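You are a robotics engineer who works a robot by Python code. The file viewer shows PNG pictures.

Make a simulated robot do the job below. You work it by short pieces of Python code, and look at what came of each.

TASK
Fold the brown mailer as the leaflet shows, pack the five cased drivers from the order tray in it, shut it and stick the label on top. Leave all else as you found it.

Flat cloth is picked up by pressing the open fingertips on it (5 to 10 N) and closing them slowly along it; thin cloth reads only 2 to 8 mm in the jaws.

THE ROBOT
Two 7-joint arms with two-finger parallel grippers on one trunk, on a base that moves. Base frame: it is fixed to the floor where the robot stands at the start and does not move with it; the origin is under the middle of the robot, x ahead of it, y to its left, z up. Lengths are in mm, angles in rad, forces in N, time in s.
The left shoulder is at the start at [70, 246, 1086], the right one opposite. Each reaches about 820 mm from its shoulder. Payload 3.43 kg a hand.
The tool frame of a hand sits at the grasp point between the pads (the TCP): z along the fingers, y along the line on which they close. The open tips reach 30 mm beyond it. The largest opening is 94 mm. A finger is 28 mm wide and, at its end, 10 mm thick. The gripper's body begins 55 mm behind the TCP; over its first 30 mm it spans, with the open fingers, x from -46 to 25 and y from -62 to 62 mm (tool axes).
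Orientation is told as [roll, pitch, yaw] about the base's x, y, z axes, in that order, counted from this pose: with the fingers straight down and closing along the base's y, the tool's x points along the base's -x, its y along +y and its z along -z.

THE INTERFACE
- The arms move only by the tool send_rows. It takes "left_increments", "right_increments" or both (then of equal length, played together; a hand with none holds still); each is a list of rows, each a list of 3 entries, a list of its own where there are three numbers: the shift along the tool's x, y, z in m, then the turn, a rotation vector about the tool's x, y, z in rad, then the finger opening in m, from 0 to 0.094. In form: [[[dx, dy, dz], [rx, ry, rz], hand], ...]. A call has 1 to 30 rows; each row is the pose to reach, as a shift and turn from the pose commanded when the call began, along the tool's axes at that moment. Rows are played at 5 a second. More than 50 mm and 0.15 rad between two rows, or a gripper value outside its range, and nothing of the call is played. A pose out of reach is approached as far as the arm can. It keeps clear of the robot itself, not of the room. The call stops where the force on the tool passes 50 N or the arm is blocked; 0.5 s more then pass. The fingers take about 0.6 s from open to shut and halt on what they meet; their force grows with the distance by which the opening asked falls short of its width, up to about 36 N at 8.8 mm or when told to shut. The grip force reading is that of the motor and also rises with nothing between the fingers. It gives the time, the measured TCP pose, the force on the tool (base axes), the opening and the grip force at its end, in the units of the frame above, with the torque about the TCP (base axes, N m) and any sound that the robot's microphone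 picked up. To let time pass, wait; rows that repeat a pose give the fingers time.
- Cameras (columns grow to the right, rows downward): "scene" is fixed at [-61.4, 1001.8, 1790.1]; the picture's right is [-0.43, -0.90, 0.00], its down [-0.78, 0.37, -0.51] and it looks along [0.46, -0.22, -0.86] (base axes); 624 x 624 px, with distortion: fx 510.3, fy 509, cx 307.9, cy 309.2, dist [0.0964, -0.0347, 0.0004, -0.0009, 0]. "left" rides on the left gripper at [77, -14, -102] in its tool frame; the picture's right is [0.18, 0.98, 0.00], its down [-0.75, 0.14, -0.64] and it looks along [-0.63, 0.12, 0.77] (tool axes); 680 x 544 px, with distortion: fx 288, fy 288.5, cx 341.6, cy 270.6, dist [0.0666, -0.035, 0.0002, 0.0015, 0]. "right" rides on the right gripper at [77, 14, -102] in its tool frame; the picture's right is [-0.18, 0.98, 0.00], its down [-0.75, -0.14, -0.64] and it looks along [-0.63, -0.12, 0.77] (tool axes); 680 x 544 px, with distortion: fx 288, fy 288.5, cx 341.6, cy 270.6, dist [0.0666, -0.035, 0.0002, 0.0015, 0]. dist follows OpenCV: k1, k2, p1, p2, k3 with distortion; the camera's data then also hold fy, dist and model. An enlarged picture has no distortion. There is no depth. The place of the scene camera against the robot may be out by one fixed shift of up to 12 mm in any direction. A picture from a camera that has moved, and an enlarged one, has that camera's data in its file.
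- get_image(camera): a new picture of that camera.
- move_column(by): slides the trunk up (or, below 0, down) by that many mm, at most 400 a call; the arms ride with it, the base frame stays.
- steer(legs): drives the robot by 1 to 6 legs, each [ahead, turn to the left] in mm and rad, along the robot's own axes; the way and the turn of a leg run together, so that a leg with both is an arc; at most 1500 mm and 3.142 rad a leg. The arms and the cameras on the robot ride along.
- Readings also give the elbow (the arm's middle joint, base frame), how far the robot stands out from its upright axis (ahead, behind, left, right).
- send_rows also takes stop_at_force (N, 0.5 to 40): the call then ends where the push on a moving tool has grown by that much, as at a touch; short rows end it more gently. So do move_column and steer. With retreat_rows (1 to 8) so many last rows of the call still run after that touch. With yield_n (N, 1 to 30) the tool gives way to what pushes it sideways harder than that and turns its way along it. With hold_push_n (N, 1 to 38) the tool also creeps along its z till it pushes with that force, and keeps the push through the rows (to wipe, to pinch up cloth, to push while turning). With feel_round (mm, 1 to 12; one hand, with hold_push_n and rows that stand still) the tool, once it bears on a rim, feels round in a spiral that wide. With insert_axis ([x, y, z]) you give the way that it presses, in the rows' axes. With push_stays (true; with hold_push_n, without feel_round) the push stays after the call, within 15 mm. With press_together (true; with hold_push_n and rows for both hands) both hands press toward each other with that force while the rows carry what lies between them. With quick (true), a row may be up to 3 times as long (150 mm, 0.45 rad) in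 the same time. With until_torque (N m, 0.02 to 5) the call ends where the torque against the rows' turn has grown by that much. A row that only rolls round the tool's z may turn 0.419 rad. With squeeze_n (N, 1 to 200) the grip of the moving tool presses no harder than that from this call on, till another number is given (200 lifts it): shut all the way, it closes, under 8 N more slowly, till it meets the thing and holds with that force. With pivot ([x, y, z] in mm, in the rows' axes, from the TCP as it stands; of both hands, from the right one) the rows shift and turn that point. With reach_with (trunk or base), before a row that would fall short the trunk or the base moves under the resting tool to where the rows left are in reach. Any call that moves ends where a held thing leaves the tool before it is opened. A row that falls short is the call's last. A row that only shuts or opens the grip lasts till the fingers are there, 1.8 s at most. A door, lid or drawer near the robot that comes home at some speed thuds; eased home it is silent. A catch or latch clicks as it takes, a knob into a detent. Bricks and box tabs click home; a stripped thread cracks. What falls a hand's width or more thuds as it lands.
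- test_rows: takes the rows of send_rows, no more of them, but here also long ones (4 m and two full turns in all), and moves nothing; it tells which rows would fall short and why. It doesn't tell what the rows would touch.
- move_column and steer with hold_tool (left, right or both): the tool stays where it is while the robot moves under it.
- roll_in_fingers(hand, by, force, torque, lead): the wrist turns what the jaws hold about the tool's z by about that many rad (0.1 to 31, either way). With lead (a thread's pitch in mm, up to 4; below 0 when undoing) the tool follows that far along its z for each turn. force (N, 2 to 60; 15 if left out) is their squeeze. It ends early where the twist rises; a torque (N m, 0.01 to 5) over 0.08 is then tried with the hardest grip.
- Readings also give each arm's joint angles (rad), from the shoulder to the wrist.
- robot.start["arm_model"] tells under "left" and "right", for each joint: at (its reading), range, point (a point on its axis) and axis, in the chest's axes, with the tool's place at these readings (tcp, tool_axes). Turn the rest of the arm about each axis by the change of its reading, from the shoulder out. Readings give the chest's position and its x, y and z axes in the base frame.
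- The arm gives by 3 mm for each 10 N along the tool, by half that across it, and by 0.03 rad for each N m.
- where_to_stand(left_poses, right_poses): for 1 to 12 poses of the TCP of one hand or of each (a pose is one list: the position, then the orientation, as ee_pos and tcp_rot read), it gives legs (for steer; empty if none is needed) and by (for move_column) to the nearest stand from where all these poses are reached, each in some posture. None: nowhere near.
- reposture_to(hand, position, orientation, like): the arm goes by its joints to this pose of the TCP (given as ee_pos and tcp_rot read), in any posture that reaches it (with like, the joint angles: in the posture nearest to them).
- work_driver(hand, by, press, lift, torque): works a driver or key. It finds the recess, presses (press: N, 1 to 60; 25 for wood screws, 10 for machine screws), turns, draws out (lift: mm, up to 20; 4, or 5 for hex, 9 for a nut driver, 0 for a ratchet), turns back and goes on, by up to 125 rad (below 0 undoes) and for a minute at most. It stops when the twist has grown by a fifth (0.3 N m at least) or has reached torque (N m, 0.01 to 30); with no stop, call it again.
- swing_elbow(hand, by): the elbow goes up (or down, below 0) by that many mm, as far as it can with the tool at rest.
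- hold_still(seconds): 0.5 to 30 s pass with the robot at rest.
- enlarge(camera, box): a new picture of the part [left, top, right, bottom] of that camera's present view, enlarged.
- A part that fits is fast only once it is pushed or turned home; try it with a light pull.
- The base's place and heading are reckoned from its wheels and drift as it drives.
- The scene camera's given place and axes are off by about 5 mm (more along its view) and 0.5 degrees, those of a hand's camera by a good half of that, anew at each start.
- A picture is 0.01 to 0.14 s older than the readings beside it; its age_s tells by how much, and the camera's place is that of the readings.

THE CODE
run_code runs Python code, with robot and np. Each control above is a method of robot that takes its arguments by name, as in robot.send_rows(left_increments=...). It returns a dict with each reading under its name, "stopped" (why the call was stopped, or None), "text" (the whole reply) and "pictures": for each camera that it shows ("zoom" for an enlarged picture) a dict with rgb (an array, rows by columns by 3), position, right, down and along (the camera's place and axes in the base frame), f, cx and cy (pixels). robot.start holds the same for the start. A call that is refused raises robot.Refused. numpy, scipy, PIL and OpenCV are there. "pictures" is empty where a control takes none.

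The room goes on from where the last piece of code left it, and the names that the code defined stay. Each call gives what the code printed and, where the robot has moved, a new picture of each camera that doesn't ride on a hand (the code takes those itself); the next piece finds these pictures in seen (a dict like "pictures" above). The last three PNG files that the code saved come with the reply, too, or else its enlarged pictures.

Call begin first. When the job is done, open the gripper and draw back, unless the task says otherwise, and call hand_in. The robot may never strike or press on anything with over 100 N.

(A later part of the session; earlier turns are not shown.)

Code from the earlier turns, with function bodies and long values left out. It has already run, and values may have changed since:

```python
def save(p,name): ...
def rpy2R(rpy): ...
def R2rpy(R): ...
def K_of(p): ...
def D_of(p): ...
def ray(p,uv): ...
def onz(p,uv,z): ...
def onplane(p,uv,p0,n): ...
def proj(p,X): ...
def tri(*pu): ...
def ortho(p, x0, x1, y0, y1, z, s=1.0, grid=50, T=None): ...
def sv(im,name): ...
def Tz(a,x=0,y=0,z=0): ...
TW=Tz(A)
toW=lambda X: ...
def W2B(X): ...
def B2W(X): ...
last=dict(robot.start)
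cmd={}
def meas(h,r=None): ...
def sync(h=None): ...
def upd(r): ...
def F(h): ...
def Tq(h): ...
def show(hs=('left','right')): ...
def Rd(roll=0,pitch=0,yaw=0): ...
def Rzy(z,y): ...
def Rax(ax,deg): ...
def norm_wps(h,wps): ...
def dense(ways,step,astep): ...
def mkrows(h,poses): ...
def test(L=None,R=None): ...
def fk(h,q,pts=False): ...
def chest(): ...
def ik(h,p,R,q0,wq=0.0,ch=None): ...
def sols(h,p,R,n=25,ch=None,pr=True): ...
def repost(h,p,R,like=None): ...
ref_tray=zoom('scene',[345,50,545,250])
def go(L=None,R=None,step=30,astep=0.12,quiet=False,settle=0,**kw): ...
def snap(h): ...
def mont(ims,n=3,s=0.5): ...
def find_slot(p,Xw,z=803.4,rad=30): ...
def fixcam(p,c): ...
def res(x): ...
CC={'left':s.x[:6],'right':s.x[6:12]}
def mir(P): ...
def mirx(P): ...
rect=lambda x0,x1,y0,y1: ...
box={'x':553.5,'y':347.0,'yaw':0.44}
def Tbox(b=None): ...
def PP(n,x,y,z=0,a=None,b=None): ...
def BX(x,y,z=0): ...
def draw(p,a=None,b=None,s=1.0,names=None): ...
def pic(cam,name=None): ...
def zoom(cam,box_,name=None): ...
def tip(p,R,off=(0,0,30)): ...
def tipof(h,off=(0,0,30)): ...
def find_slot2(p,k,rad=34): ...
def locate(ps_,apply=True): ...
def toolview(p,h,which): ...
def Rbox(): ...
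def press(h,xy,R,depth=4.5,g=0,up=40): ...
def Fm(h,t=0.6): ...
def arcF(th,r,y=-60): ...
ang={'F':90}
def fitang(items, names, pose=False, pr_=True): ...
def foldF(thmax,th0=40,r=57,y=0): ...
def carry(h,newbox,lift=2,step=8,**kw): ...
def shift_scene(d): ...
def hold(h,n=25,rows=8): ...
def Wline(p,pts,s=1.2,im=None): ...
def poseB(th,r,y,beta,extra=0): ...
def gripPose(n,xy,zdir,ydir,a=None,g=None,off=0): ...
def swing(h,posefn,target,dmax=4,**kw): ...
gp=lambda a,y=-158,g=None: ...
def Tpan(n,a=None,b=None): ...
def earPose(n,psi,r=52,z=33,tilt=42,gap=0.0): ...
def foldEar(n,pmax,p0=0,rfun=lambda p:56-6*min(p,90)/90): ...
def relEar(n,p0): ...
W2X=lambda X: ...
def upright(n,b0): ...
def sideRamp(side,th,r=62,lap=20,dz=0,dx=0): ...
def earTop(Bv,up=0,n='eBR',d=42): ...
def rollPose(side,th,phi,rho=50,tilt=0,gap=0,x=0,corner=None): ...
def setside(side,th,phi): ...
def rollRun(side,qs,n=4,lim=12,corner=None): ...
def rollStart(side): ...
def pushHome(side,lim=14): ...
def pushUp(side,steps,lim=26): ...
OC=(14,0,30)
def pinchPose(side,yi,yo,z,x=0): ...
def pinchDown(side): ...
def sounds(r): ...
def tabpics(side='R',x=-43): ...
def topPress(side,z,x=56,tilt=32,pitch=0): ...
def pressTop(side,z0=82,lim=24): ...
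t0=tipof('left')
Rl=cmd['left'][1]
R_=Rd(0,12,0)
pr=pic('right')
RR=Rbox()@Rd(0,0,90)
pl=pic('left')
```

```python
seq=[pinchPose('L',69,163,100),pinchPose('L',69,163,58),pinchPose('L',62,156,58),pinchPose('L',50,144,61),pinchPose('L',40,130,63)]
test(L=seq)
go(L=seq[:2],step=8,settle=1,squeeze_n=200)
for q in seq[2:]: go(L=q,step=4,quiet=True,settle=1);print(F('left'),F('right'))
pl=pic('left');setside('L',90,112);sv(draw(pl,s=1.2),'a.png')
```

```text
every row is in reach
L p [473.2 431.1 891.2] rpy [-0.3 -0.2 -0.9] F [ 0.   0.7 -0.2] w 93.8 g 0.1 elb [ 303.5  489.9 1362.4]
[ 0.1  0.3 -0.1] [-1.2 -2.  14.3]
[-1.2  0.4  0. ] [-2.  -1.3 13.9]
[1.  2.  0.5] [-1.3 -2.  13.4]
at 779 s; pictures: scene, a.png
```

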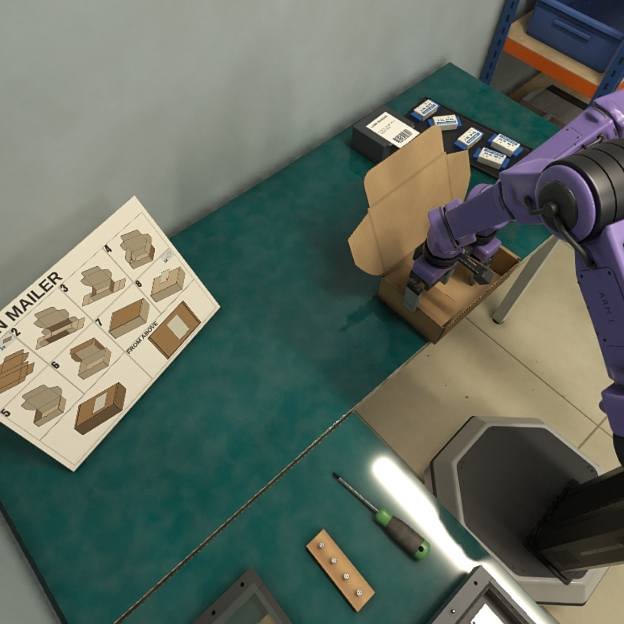

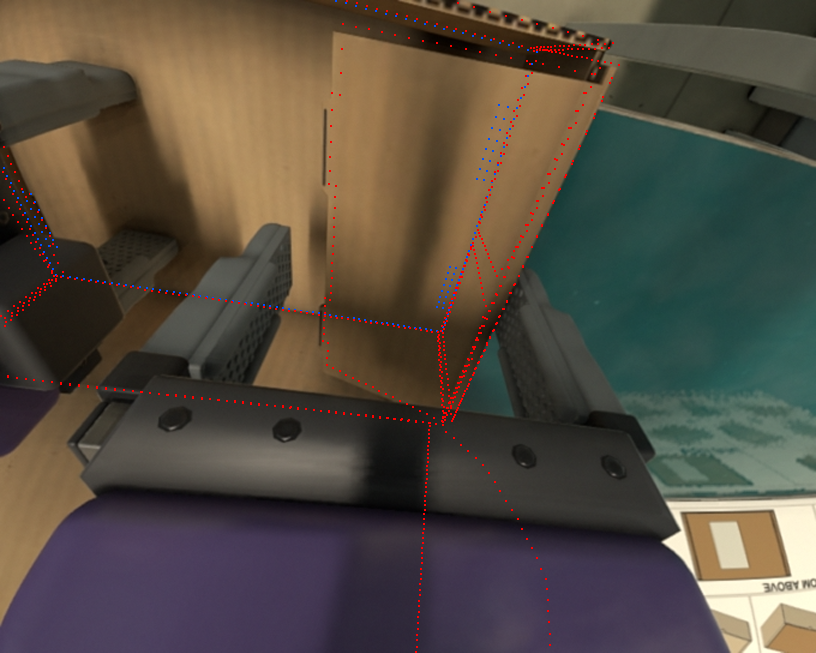

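```python
for yi,yo,z in ((45,130.5,63),(50,130.5,63),(55,130.5,62),(60,131,60),(64,132,50),(68,133,38),(72,133,31),(76,133,25),(80,133,20),(85,133,16),(90,133,12.5),(95,132.5,9.5)):
    go(L=pinchPose('L',yi,yo,z),step=4,quiet=True,settle=1);print(yi,z,last['left_width'],last['left_grasp_force'],F('left'),F('right'))
    if np.linalg.norm(F('left'))>10: break
else:
    go(R=[(cmd['right'][0]+[0,0,15],None),(tip(BX(5,-70,120),RR),RR)],step=12,quiet=True)
    for yi,yo in ((99,132),(103,131),(107,131),(111,131),(115,131),(118,130),(121,129)):
        r=go(L=pinchPose('L',yi,yo,7.5),step=4,quiet=True,settle=3);print(yi,last['left_width'],last['left_grasp_force'],F('left'),sounds(r))
pl=pic('left','a.png')
```

```text
45 63 85.0 0.6 [ 0.4  0.9 -0.5] [-2.6 -3.4 14.4]
50 63 80.6 0.3 [-1.1  0.1 -0.4] [-0.9 -2.5 14.1]
55 62 75.5 0.0 [0.6 0.4 0.4] [-2.4 -3.7 14.5]
60 60 70.7 0.8 [-0.7  0.1  0. ] [-2.2 -1.7 14.1]
64 50 67.9 0.0 [-0.9 -0.1  0.5] [-1.9 -2.5 13.5]
68 38 65.0 0.1 [-0.3  0.8 22.3] [ 3.4 -1.3 14.1]
at 784 s; pictures: scene, a.png
```

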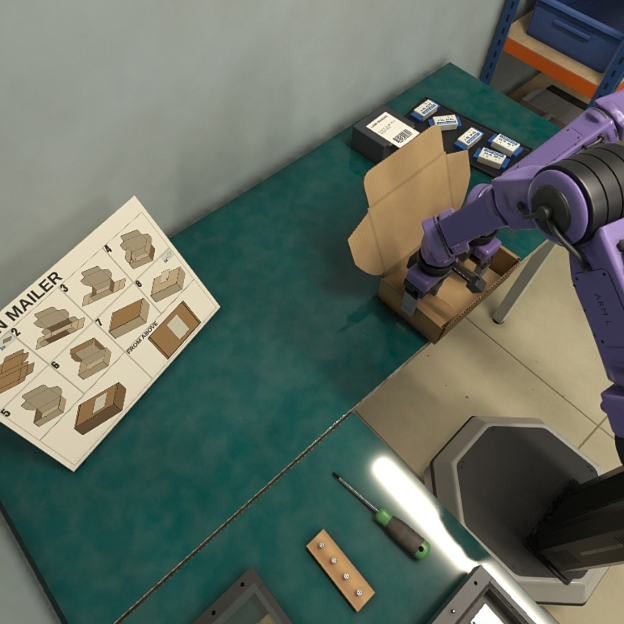

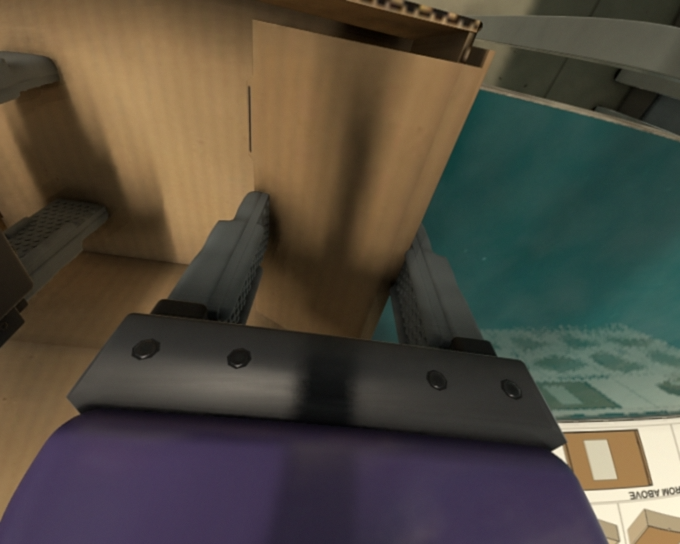

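```python
def pinchTilt(side,yi,zi,yo,tilt):
    s=1 if side=='L' else -1;R=Rbox()@Rd(-s*tilt,0,0);w=(yo-yi)/np.cos(np.radians(tilt))
    return (tip(BX(0,s*yi,zi),R,(0,-s*w/2,30)),R,w)
go(L=pinchPose('L',66,131,55),step=4,settle=1)
for q in ((66,56,131,3),(65,56,130.5,6),(64,52,130,10),(65,43,130,10),(70,35,130,10),(75,29,130,10),(80,23,130.5,9),(85,18,131.5,5),(90,13,132,2),(95,9.5,132.5,0)):
    go(L=pinchTilt('L',*q),step=4,astep=0.04,quiet=True,settle=1);print(q,last['left_width'],last['left_grasp_force'],F('left'),F('right'))
    if np.linalg.norm(F('left'))>10: break
pl=pic('left','a.png')
```

```text
L p [475.1 413.1 888.8] rpy [-0.1 -0.1 -0.8] F [-0.1  0.7 -0.7] w 64.9 g 0.5 elb [ 311.8  493.5 1356. ]
(66, 56, 131, 3) 65.0 0.6 [-0.   0.9  1.6] [-2.  -3.2 14.3]
(65, 56, 130.5, 6) 66.0 0.9 [1.3 1.9 0.6] [-2.2 -3.  13.4]
(64, 52, 130, 10) 67.7 0.3 [-0.2  1.5  0.8] [-0.5 -3.2 14. ]
(65, 43, 130, 10) 66.1 1.5 [-0.1  2.2  0.2] [-1.  -2.6 13.9]
(70, 35, 130, 10) 60.5 0.8 [0.  1.7 1.3] [-0.5 -3.6 13. ]
(75, 29, 130, 10) 55.6 1.1 [-0.1  1.5  2.3] [-1.9 -3.  13.9]
(80, 23, 130.5, 9) 50.9 0.3 [-0.8  0.5  0.8] [-0.9 -1.9 13.9]
(85, 18, 131.5, 5) 46.8 0.0 [-0.6  0.3  1.3] [-0.6 -2.9 14.9]
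(90, 13, 132, 2) 42.2 0.8 [1.  0.3 1.1] [-0.7 -2.5 14.4]
(95, 9.5, 132.5, 0) 37.4 0.7 [0.2 0.2 2.5] [-1.3 -1.7 13.7]
at 795 s; pictures: scene, a.png
```

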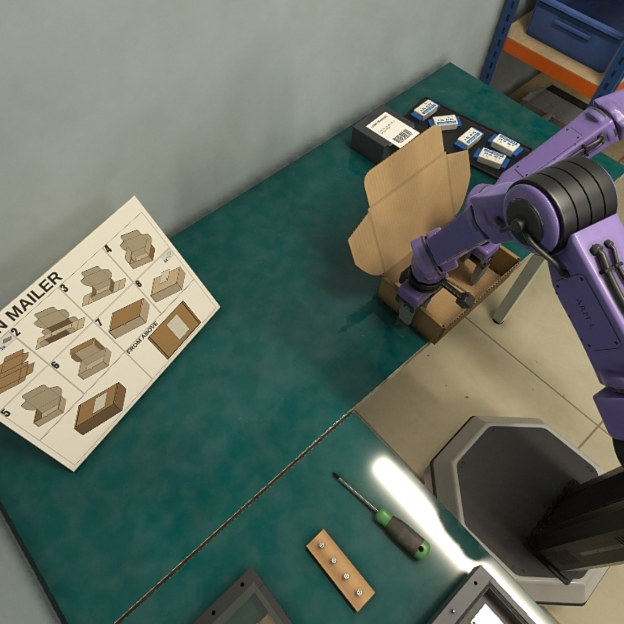

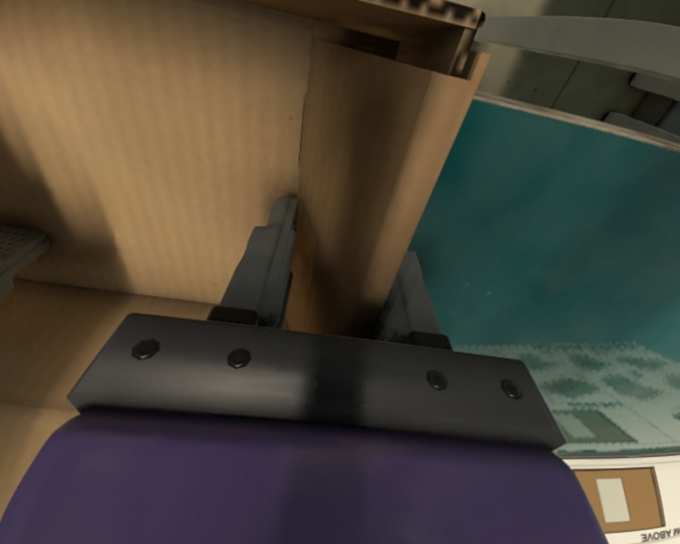

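```python
go(R=[(cmd['right'][0]+[0,0,15],None),(tip(BX(5,-70,120),RR),RR)],step=12,quiet=True)
for yi,yo in ((99,132),(103,131),(107,131),(111,131),(115,131),(118,130),(121,129)):
    r=go(L=pinchPose('L',yi,yo,7.5),step=4,quiet=True,settle=3);print(yi,last['left_width'],last['left_grasp_force'],F('left'),sounds(r))
pl=pic('left','a.png')
```

```text
99 32.6 1.2 [ 0.3 -2.8  3.5] []
103 30.4 8.9 [-0.3 -2.6  2.6] []
107 27.3 13.9 [-1.2 -2.3  4.4] []
111 23.8 16.2 [ 0.5 -1.5  3.1] []
115 20.8 19.3 [-0.7 -3.   4.5] []
118 17.7 21.8 [-1.5 -1.2  6. ] []
121 16.1 35.7 [-1.  -2.   6.4] []
at 804 s; pictures: scene, a.png
```

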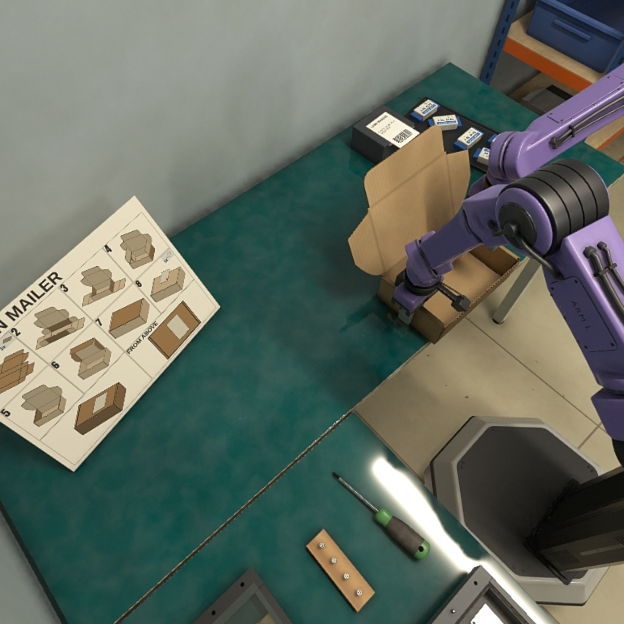

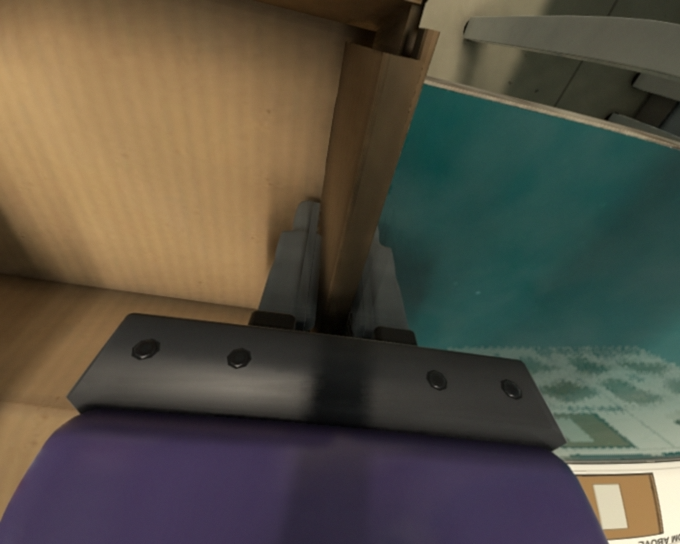

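```python
for i in range(4):
    go(L=pinchPose('L',113.5,132.5,6.5 if i else 7.5),quiet=True,settle=1)
    go(L=pinchPose('L',113.5,132.5,4.5),quiet=True,settle=1)
    r=go(L=pinchPose('L',123.5,123.5,4.5),quiet=True,settle=4);print(last['left_width'],last['left_grasp_force'],F('left'),W2X(tipof('left')),sounds(r))
    if last['left_width']<13.6: break
sv(tabpics('L'),'a.png')
```

```text
12.7 36.0 [-0.3 -0.2  3.9] [  0.1 121.3   4.2] []
at 807 s; pictures: scene, a.png
```

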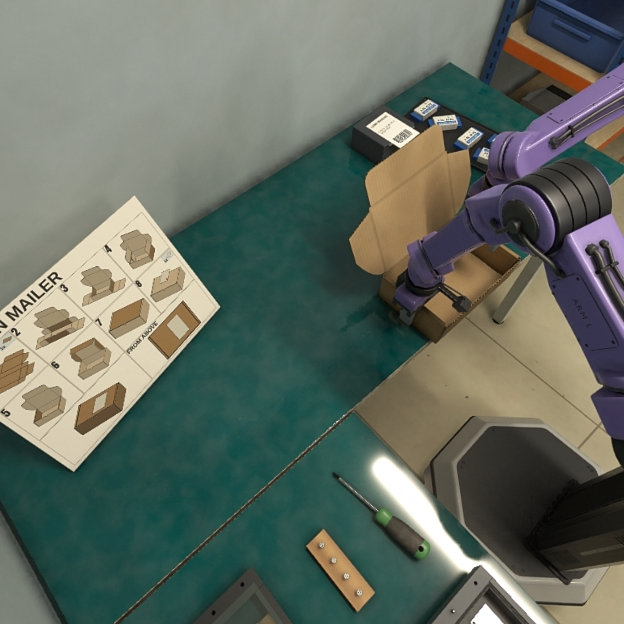

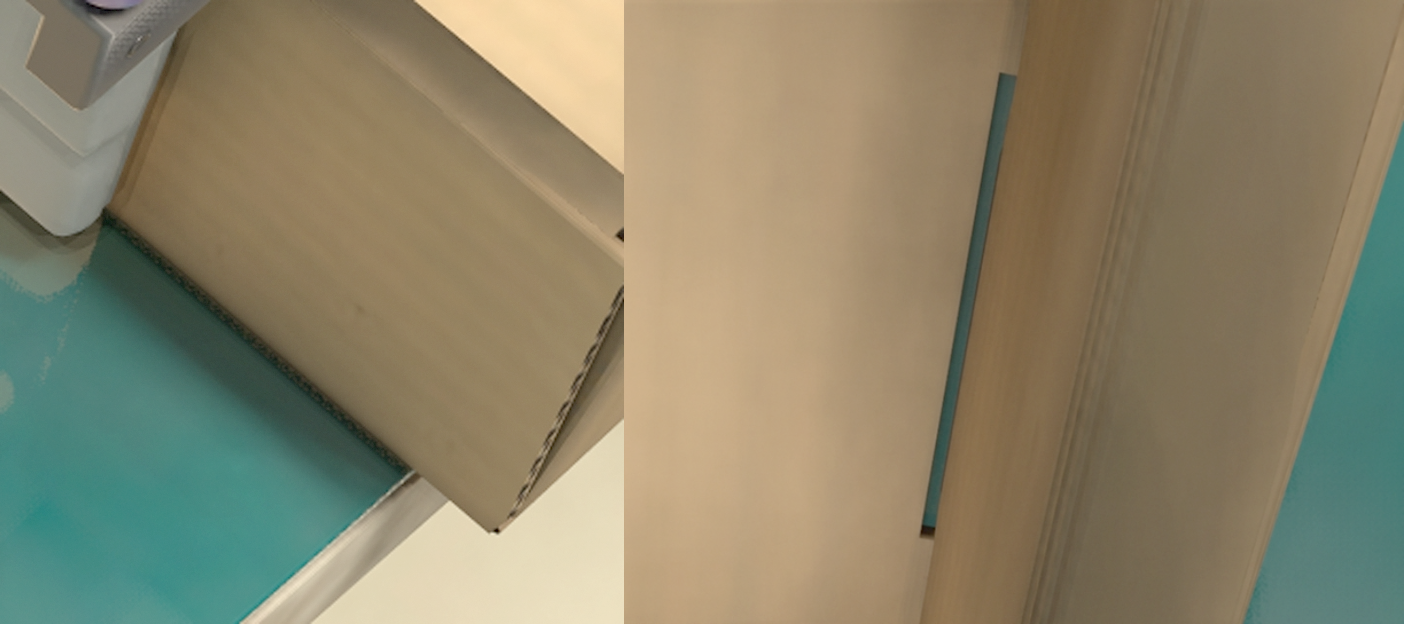

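```python
box['y']+=W2X(meas('left')[0])[1]-123.8;print(box)
go(L=(None,None,19),settle=2,quiet=True)
r=upd(robot.swing_elbow(hand='left',by=-150));print(r['stopped'],last['left_joint angles'])
go(L=[pinchPose('L',113.5,132.5,9),pinchPose('L',113.5,132.5,9,x=-46)],step=6,settle=1,quiet=True)
go(L=pinchPose('L',123.8,123.8,9,x=-46),settle=3)
go(L=(None,None,12),settle=3)
test(R=[(tip(BX(20,-40,160),Rd(0,0,80)),Rd(0,0,80),0),topPress('L',120,tilt=28),topPress('L',62,tilt=28)])
```

```text
{'x': np.float64(473.20333935694424), 'y': np.float64(314.14069861994284), 'yaw': np.float64(-0.9388421313671349)}
None [1.662, 0.524, 0.991, 1.724, -1.243, -1.208, 1.487]
L p [430.  436.4 841.5] rpy [ 0.  -0.2 -0.5] F [0.7 1.5 0.6] w 12.9 g 35.9 elb [ 320.1  700.9 1207.3]
L p [430.2 436.5 841.5] rpy [-0.  -0.3 -0.9] F [-0.8 -0.1  0.8] w 13.4 g 6.2 elb [ 320.1  700.9 1207.3]
every row is in reach
at 814 s; pictures: scene
```

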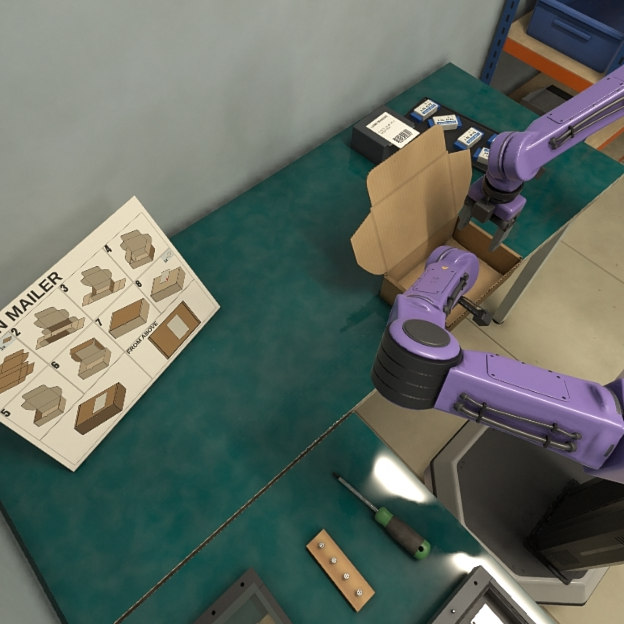

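```python
go(R=[(tip(BX(20,-30,160),Rd(0,0,85)),Rd(0,0,85),0),topPress('L',115,tilt=28),topPress('L',84,tilt=28)],step=18,settle=2)
pr=pic('right');setside('L',90,180);sv(draw(pr,s=1.2),'a.png')
pressTop('L',z0=79,lim=26)
pr=pic('right');c1=proj(pr,W2B(BX(43,119,0)))[0];z=zoom('right',[c1[0]-55,c1[1]-45,c1[0]+55,c1[1]+45]);sv(np.clip(255*(z['rgb']/255.)**0.6*1.15,0,255).astype(np.uint8),'b.png')
```

```text
R p [532.5 417.2 909.6] rpy [  0.1 -28.   89. ] F [0.6 0.1 0.2] w 0.0 g 28.1 elb [ 369.3   51.5 1173.5]
79.0 [ 56.2 118.5  75.7] [-0.7 -0.9  3.2] [ 0.   1.  -0.3] 13.5 6.4 []
77.5 [ 56.2 118.7  75.7] [-0.5 -1.   7. ] [ 2.9  1.2 -0.1] 13.5 6.2 []
76.0 [ 56.2 118.7  75.4] [-1.1 -1.5  8.4] [ 2.6  0.9 -0.1] 13.6 7.1 []
74.5 [ 55.8 118.1  76.7] [-2.  -1.  10.2] [2.6 1.1 0.1] 13.6 7.2 []
>> heard: click, click
73.0 [ 56.4 117.8  75.6] [-1.8 -1.4 14. ] [ 4.   0.9 -0.8] 14.1 7.4 ['heard: click, click']
at 822 s; pictures: scene, a.png, b.png
```

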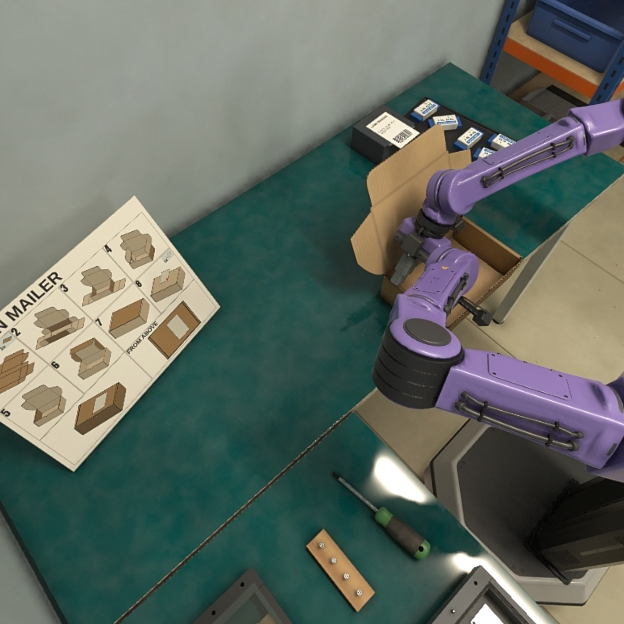

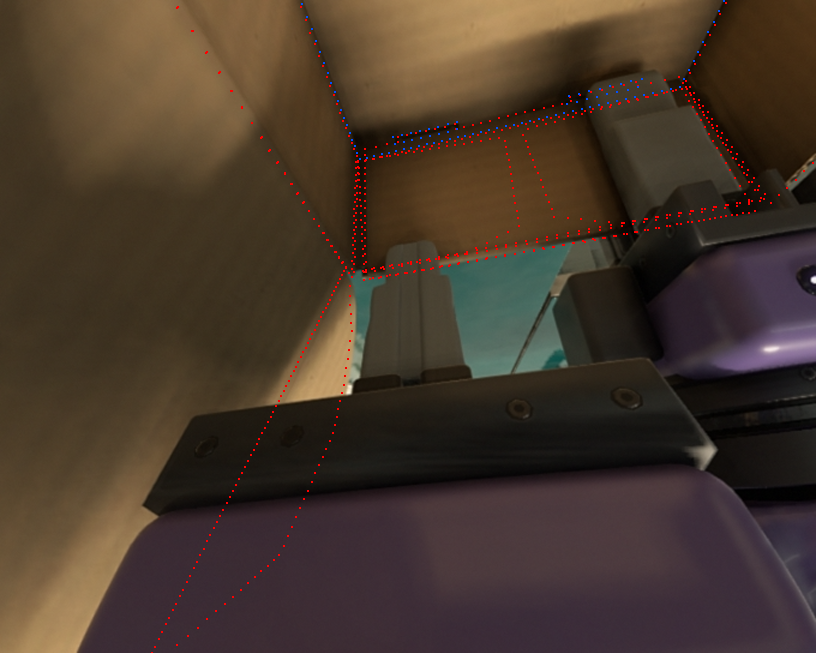

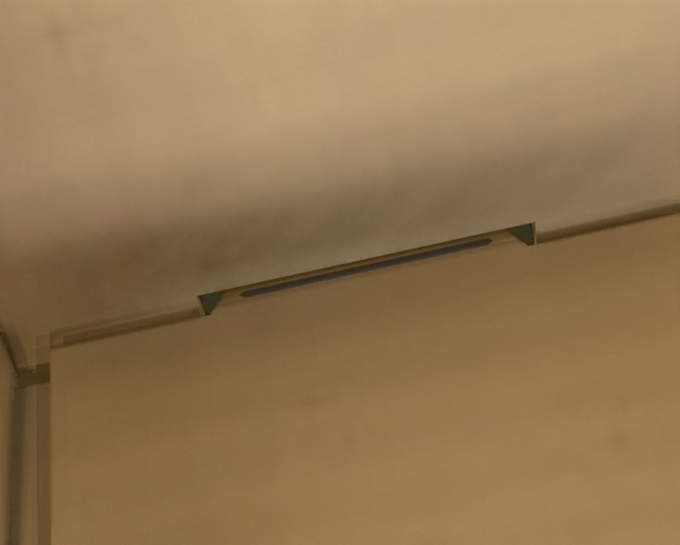

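```python
r=go(R=topPress('L',69.5,tilt=28),settle=3,step=1.5)
r=go(L=(None,None,17.5),settle=3,quiet=True);r=go(L=(None,None,30),settle=2,quiet=True)
go(R=[topPress('L',79,tilt=28),topPress('L',102,tilt=28)],step=4,settle=1,quiet=True)
go(R=(tip(BX(10,-10,130),Rd(0,-15,90)),Rd(0,-15,90),94),L=(cmd['left'][0]+[0,0,100],None),step=15,settle=2,quiet=True)
pr=pic('right');c1=proj(pr,W2B(BX(0,119,10)))[0];z=zoom('right',[c1[0]-110,c1[1]-88,c1[0]+110,c1[1]+88]);sv(np.clip(255*(z['rgb']/255.)**0.6*1.15,0,255).astype(np.uint8),'a.png')
rt=fixcam(ref_tray,CC['scene']);sv(ortho(rt,550,1000,-220,160,830,2.4,20,TW),'b.png')
```

```text
R p [531.2 416.5 904.4] rpy [ -0.2 -28.8  89.1] F [-0.3 -2.8 19.9] w 0.0 g 28.4 elb [ 366.5   49.8 1168.7]
at 833 s; pictures: scene, a.png, b.png
```

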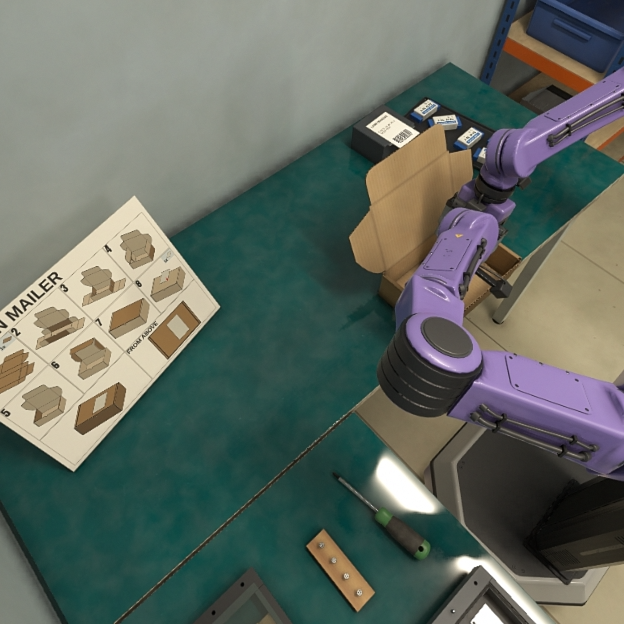

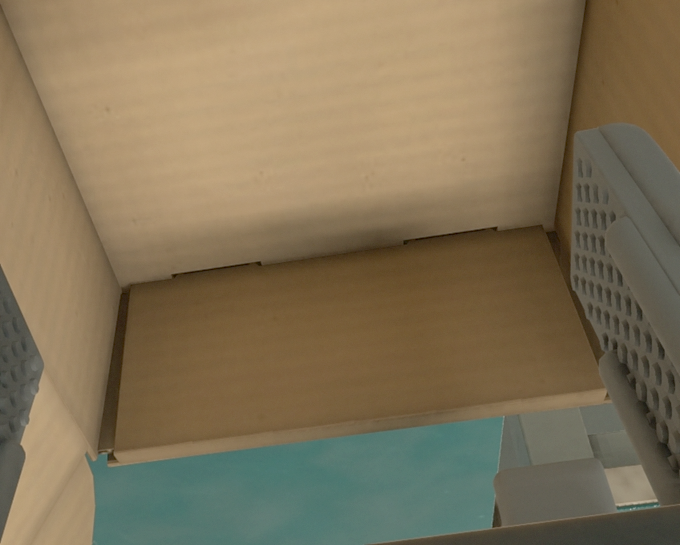

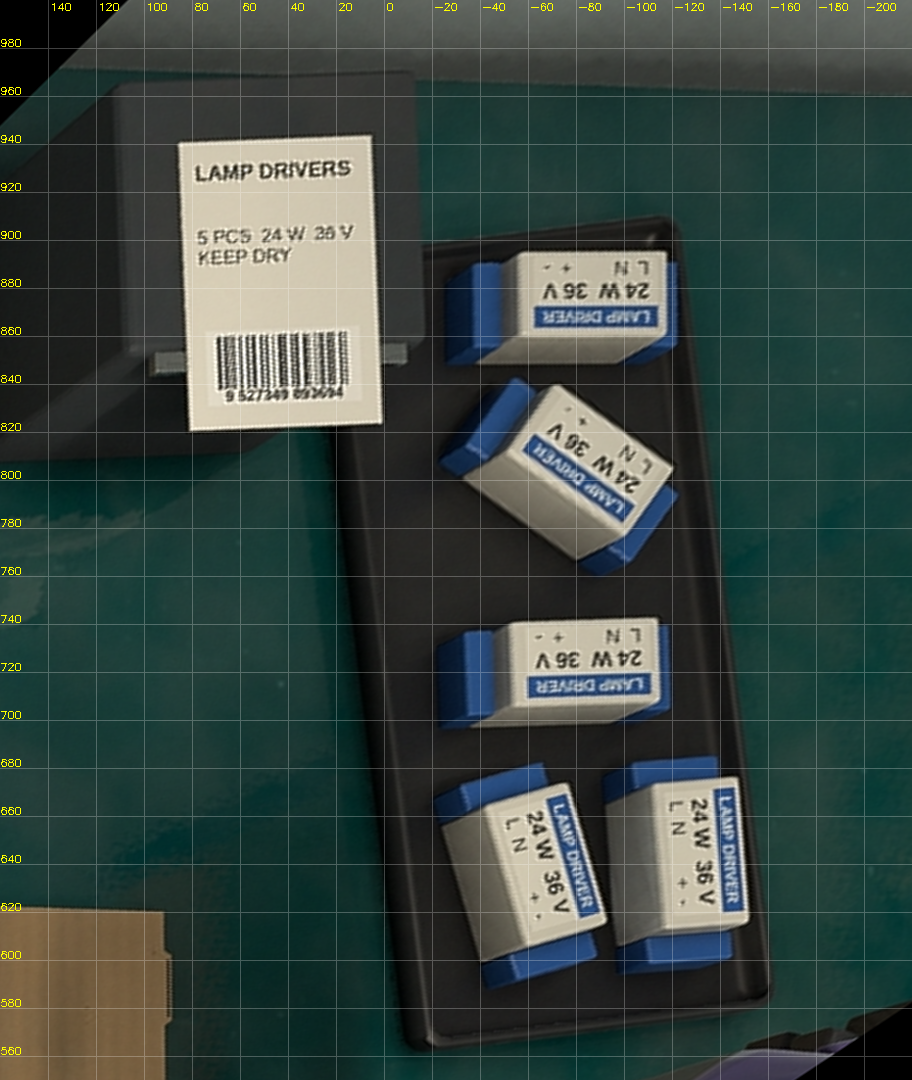

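```python
R_=Rd(0,12,0);go(L=([470,470,980],R_,94),R=[(tip(BX(0,-60,160),Rd(0,0,50)),Rd(0,0,50)),([470,230,980],R_,94)],settle=3,quiet=True)
ang.update(F=88,B=87,lid=-23,eFL=90,eBL=90,eFR=90,eBR=90,dR=2)
pl=pic('left');pr=pic('right');sv(draw(pl,s=1.2),'a.png');sv(draw(pr,s=1.2),'b.png')
RR=Rbox()@Rd(0,0,90)
go(R=[(tip(BX(-83,-35,120),RR),RR,36)],quiet=True);go(R=(tip(BX(-83,-35,55),RR),RR),step=10,settle=1)
go(R=(None,None,0),squeeze_n=20,settle=4)
carry('right',dict(x=635,y=330,yaw=0),lift=1.5,step=10)
go(R=(None,None,36),settle=2,quiet=True,squeeze_n=200);go(R=(cmd['right'][0]+[0,0,75],None),quiet=True)
```

```text
R p [390.8 280.4 883.9] rpy [ 0.2 -0.1 89.2] F [-0.1  0.7 -0.1] w 36.5 g 0.2 elb [ 356.3   -0.6 1254.1]
R p [390.8 281.2 885. ] rpy [-0.3  0.  88.9] F [ 0.4 -1.3  1.6] w 3.0 g 19.1 elb [ 355.1    0.4 1255.1]
R p [551.7 294.5 884.7] rpy [-0.1  0.1 89.8] F [-0.1  0.6  0.8] w 2.9 g 18.5 elb [ 369.2   50.  1207.5]
at 851 s; pictures: scene, a.png, b.png
```

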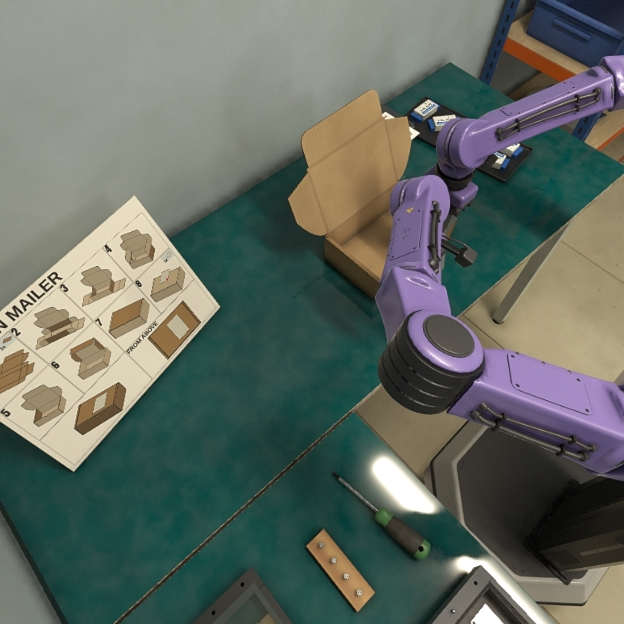

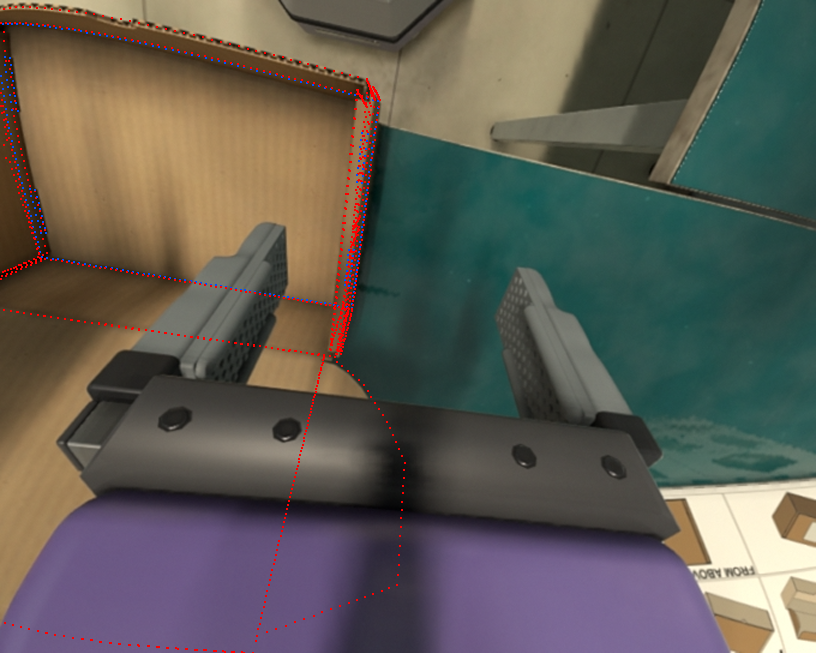

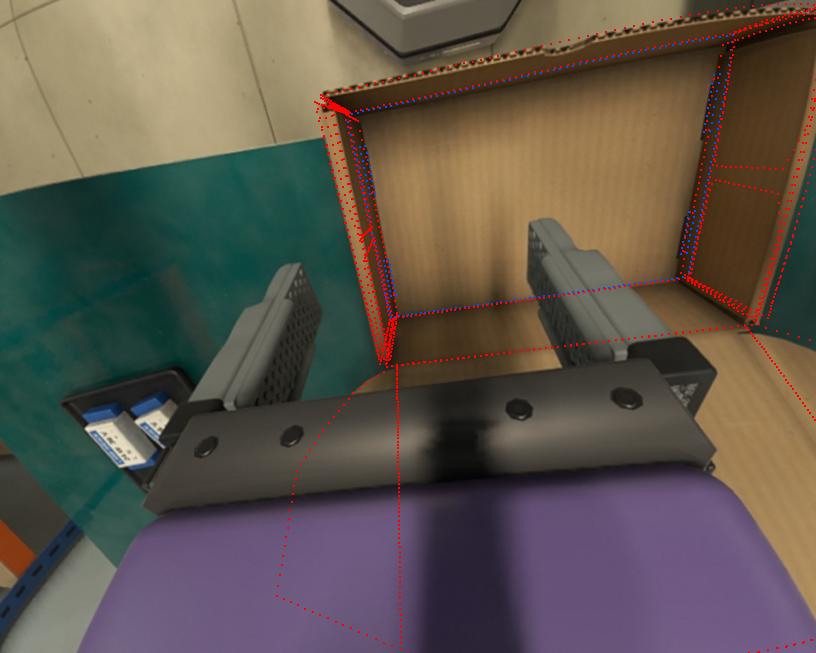

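```python
go(L=([420,620,990],Rd(0,0,0),94),R=([420,30,990],Rd(0,0,0),94),quiet=True)
r=upd(robot.steer(legs=[[235,0]]));sync();print(r['stopped'],B2W([*last['robot x, y, heading'][:2],0]),last['robot x, y, heading'],last['chest position'])
r=upd(robot.move_column(by=-40));sync()
R_=Rd(0,15,0)
go(L=([600,480,990],R_,94),R=([660,-70,980],R_,94),settle=3)
pl=pic('left');pr=pic('right');sv(draw(pl,s=1.2),'a.png');save(pr,'b.png');prA=pr
sv(ortho(pr,550,950,-220,40,830,2.4,20,TW),'c.png')
```

```text
None [243.6 316.1   0. ] [134.0, 375.9, 0.329] [134.5, 376.9, 1196.6]
L p [599.4 479.8 992.3] rpy [-0.2 15.  -0.1] F [0.1 0.3 0.6] w 93.7 g 0.1 elb [ 493.9  764.3 1260. ]
R p [660.  -67.  981.3] rpy [ 0.2 14.7  0.3] F [-0.2 -0.2  0.2] w 93.8 g 0.1 elb [ 407.1 -187.4 1251.9]
at 859 s; pictures: scene, a.png, b.png, c.png
```

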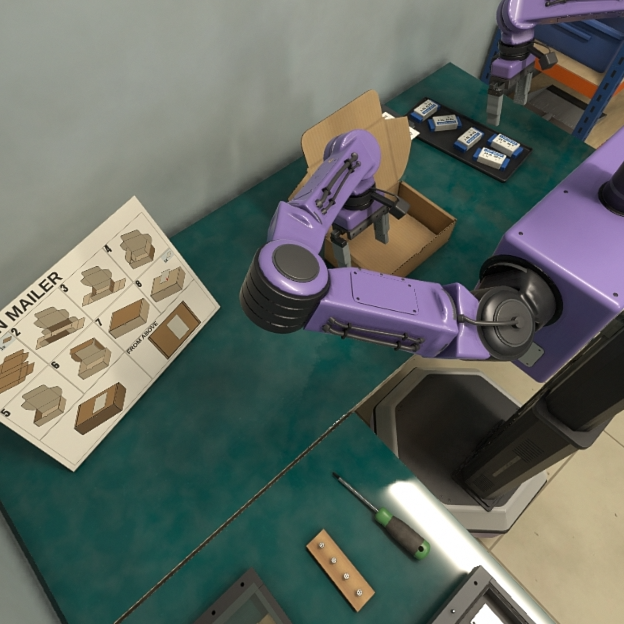

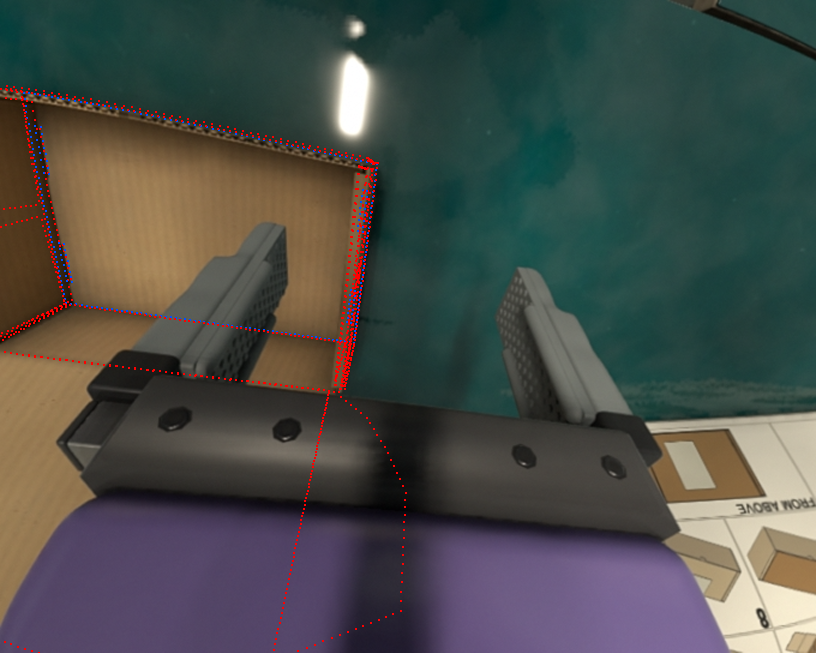

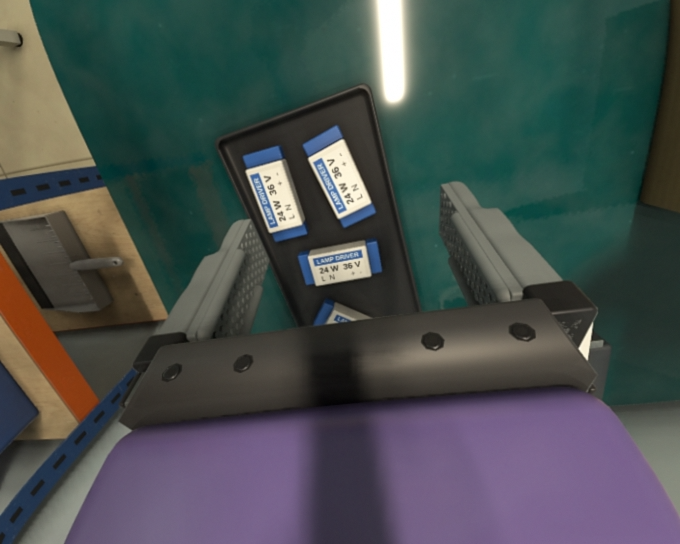

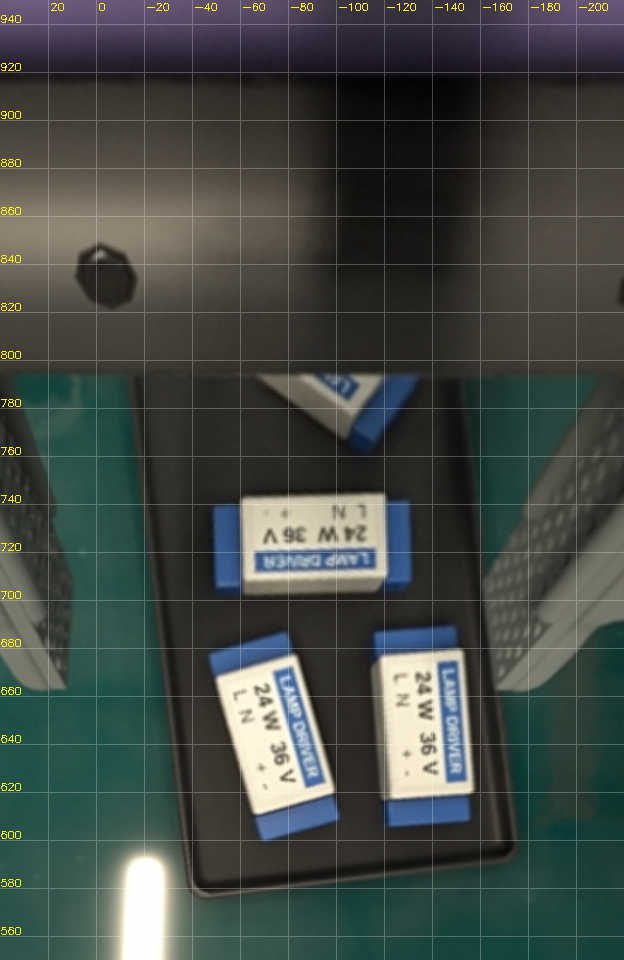

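```python
go(R=([790,-90,960],Rd(0,8,0),94),settle=3)
prB=pic('right','a.png');sv(ortho(prB,660,950,-200,60,830,3,20,TW),'b.png');print(last['right_joint angles'])
```

```text
R p [790.6 -88.7 960.1] rpy [0.  8.1 0.2] F [-0.  -0.4 -0.1] w 93.8 g 0.0 elb [ 500.2 -132.  1253.3]
[2.164, 0.848, 0.602, 1.339, -0.543, -1.616, 0.688]
at 861 s; pictures: scene, a.png, b.png
```

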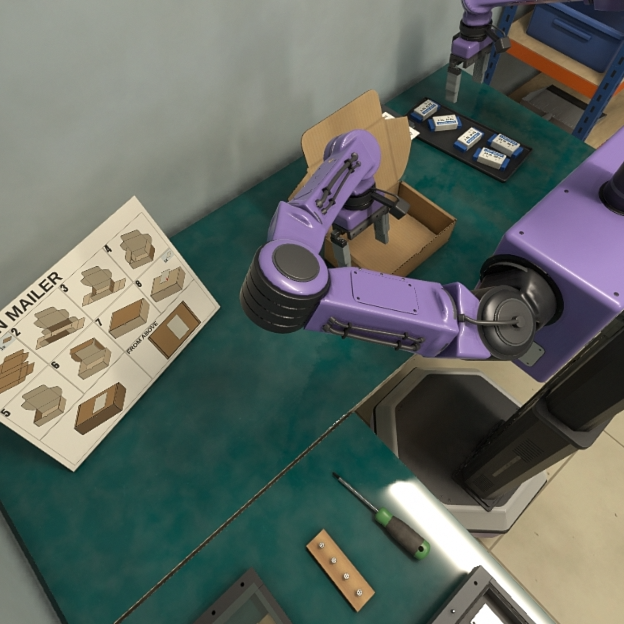

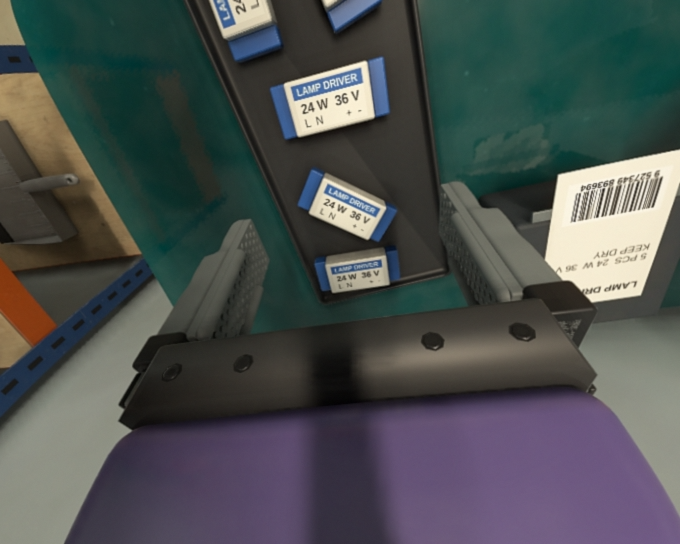

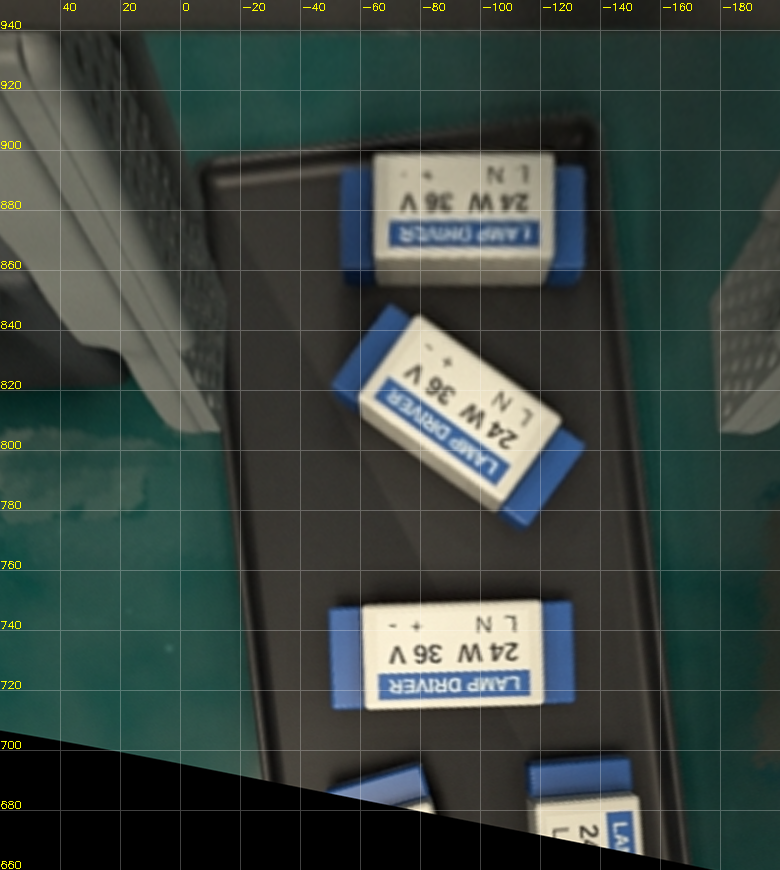

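```python
rez=lambda p,xy,z0=830,z=823:B2W(onz(p,proj(p,W2B([*xy,z0]))[0],z))
DR={1:(rez(prA,(645.3,-74.3)),16.7),2:(rez(prA,(648.6,-137.4)),3.6),3:(rez(prB,(732,-90.7)),91.4),4:(rez(prB,(814.3,-92.8)),54),5:(rez(prB,(881.5,-94.5)),90)}
print(DR)
go(L=([560,640,990],Rd(0,0,0),94),R=[([640,-40,980],Rd(0,10,0)),([620,320,990],Rd(0,15,0),94)],settle=3,quiet=True)
pr=pic('right');sv(draw(pr,s=1.5),'a.png');sv(ortho(pr,520,760,170,490,879,3,20,TW),'b.png')
```

```text
{1: (array([646.2, -74.8, 823. ]), 16.7), 2: (array([ 649.6, -139.5,  823. ]), 3.6), 3: (array([732.1, -91.1, 823. ]), 91.4), 4: (array([816.7, -93.3, 823. ]), 54), 5: (array([885.9, -95. , 823. ]), 90)}
at 866 s; pictures: scene, a.png, b.png
```

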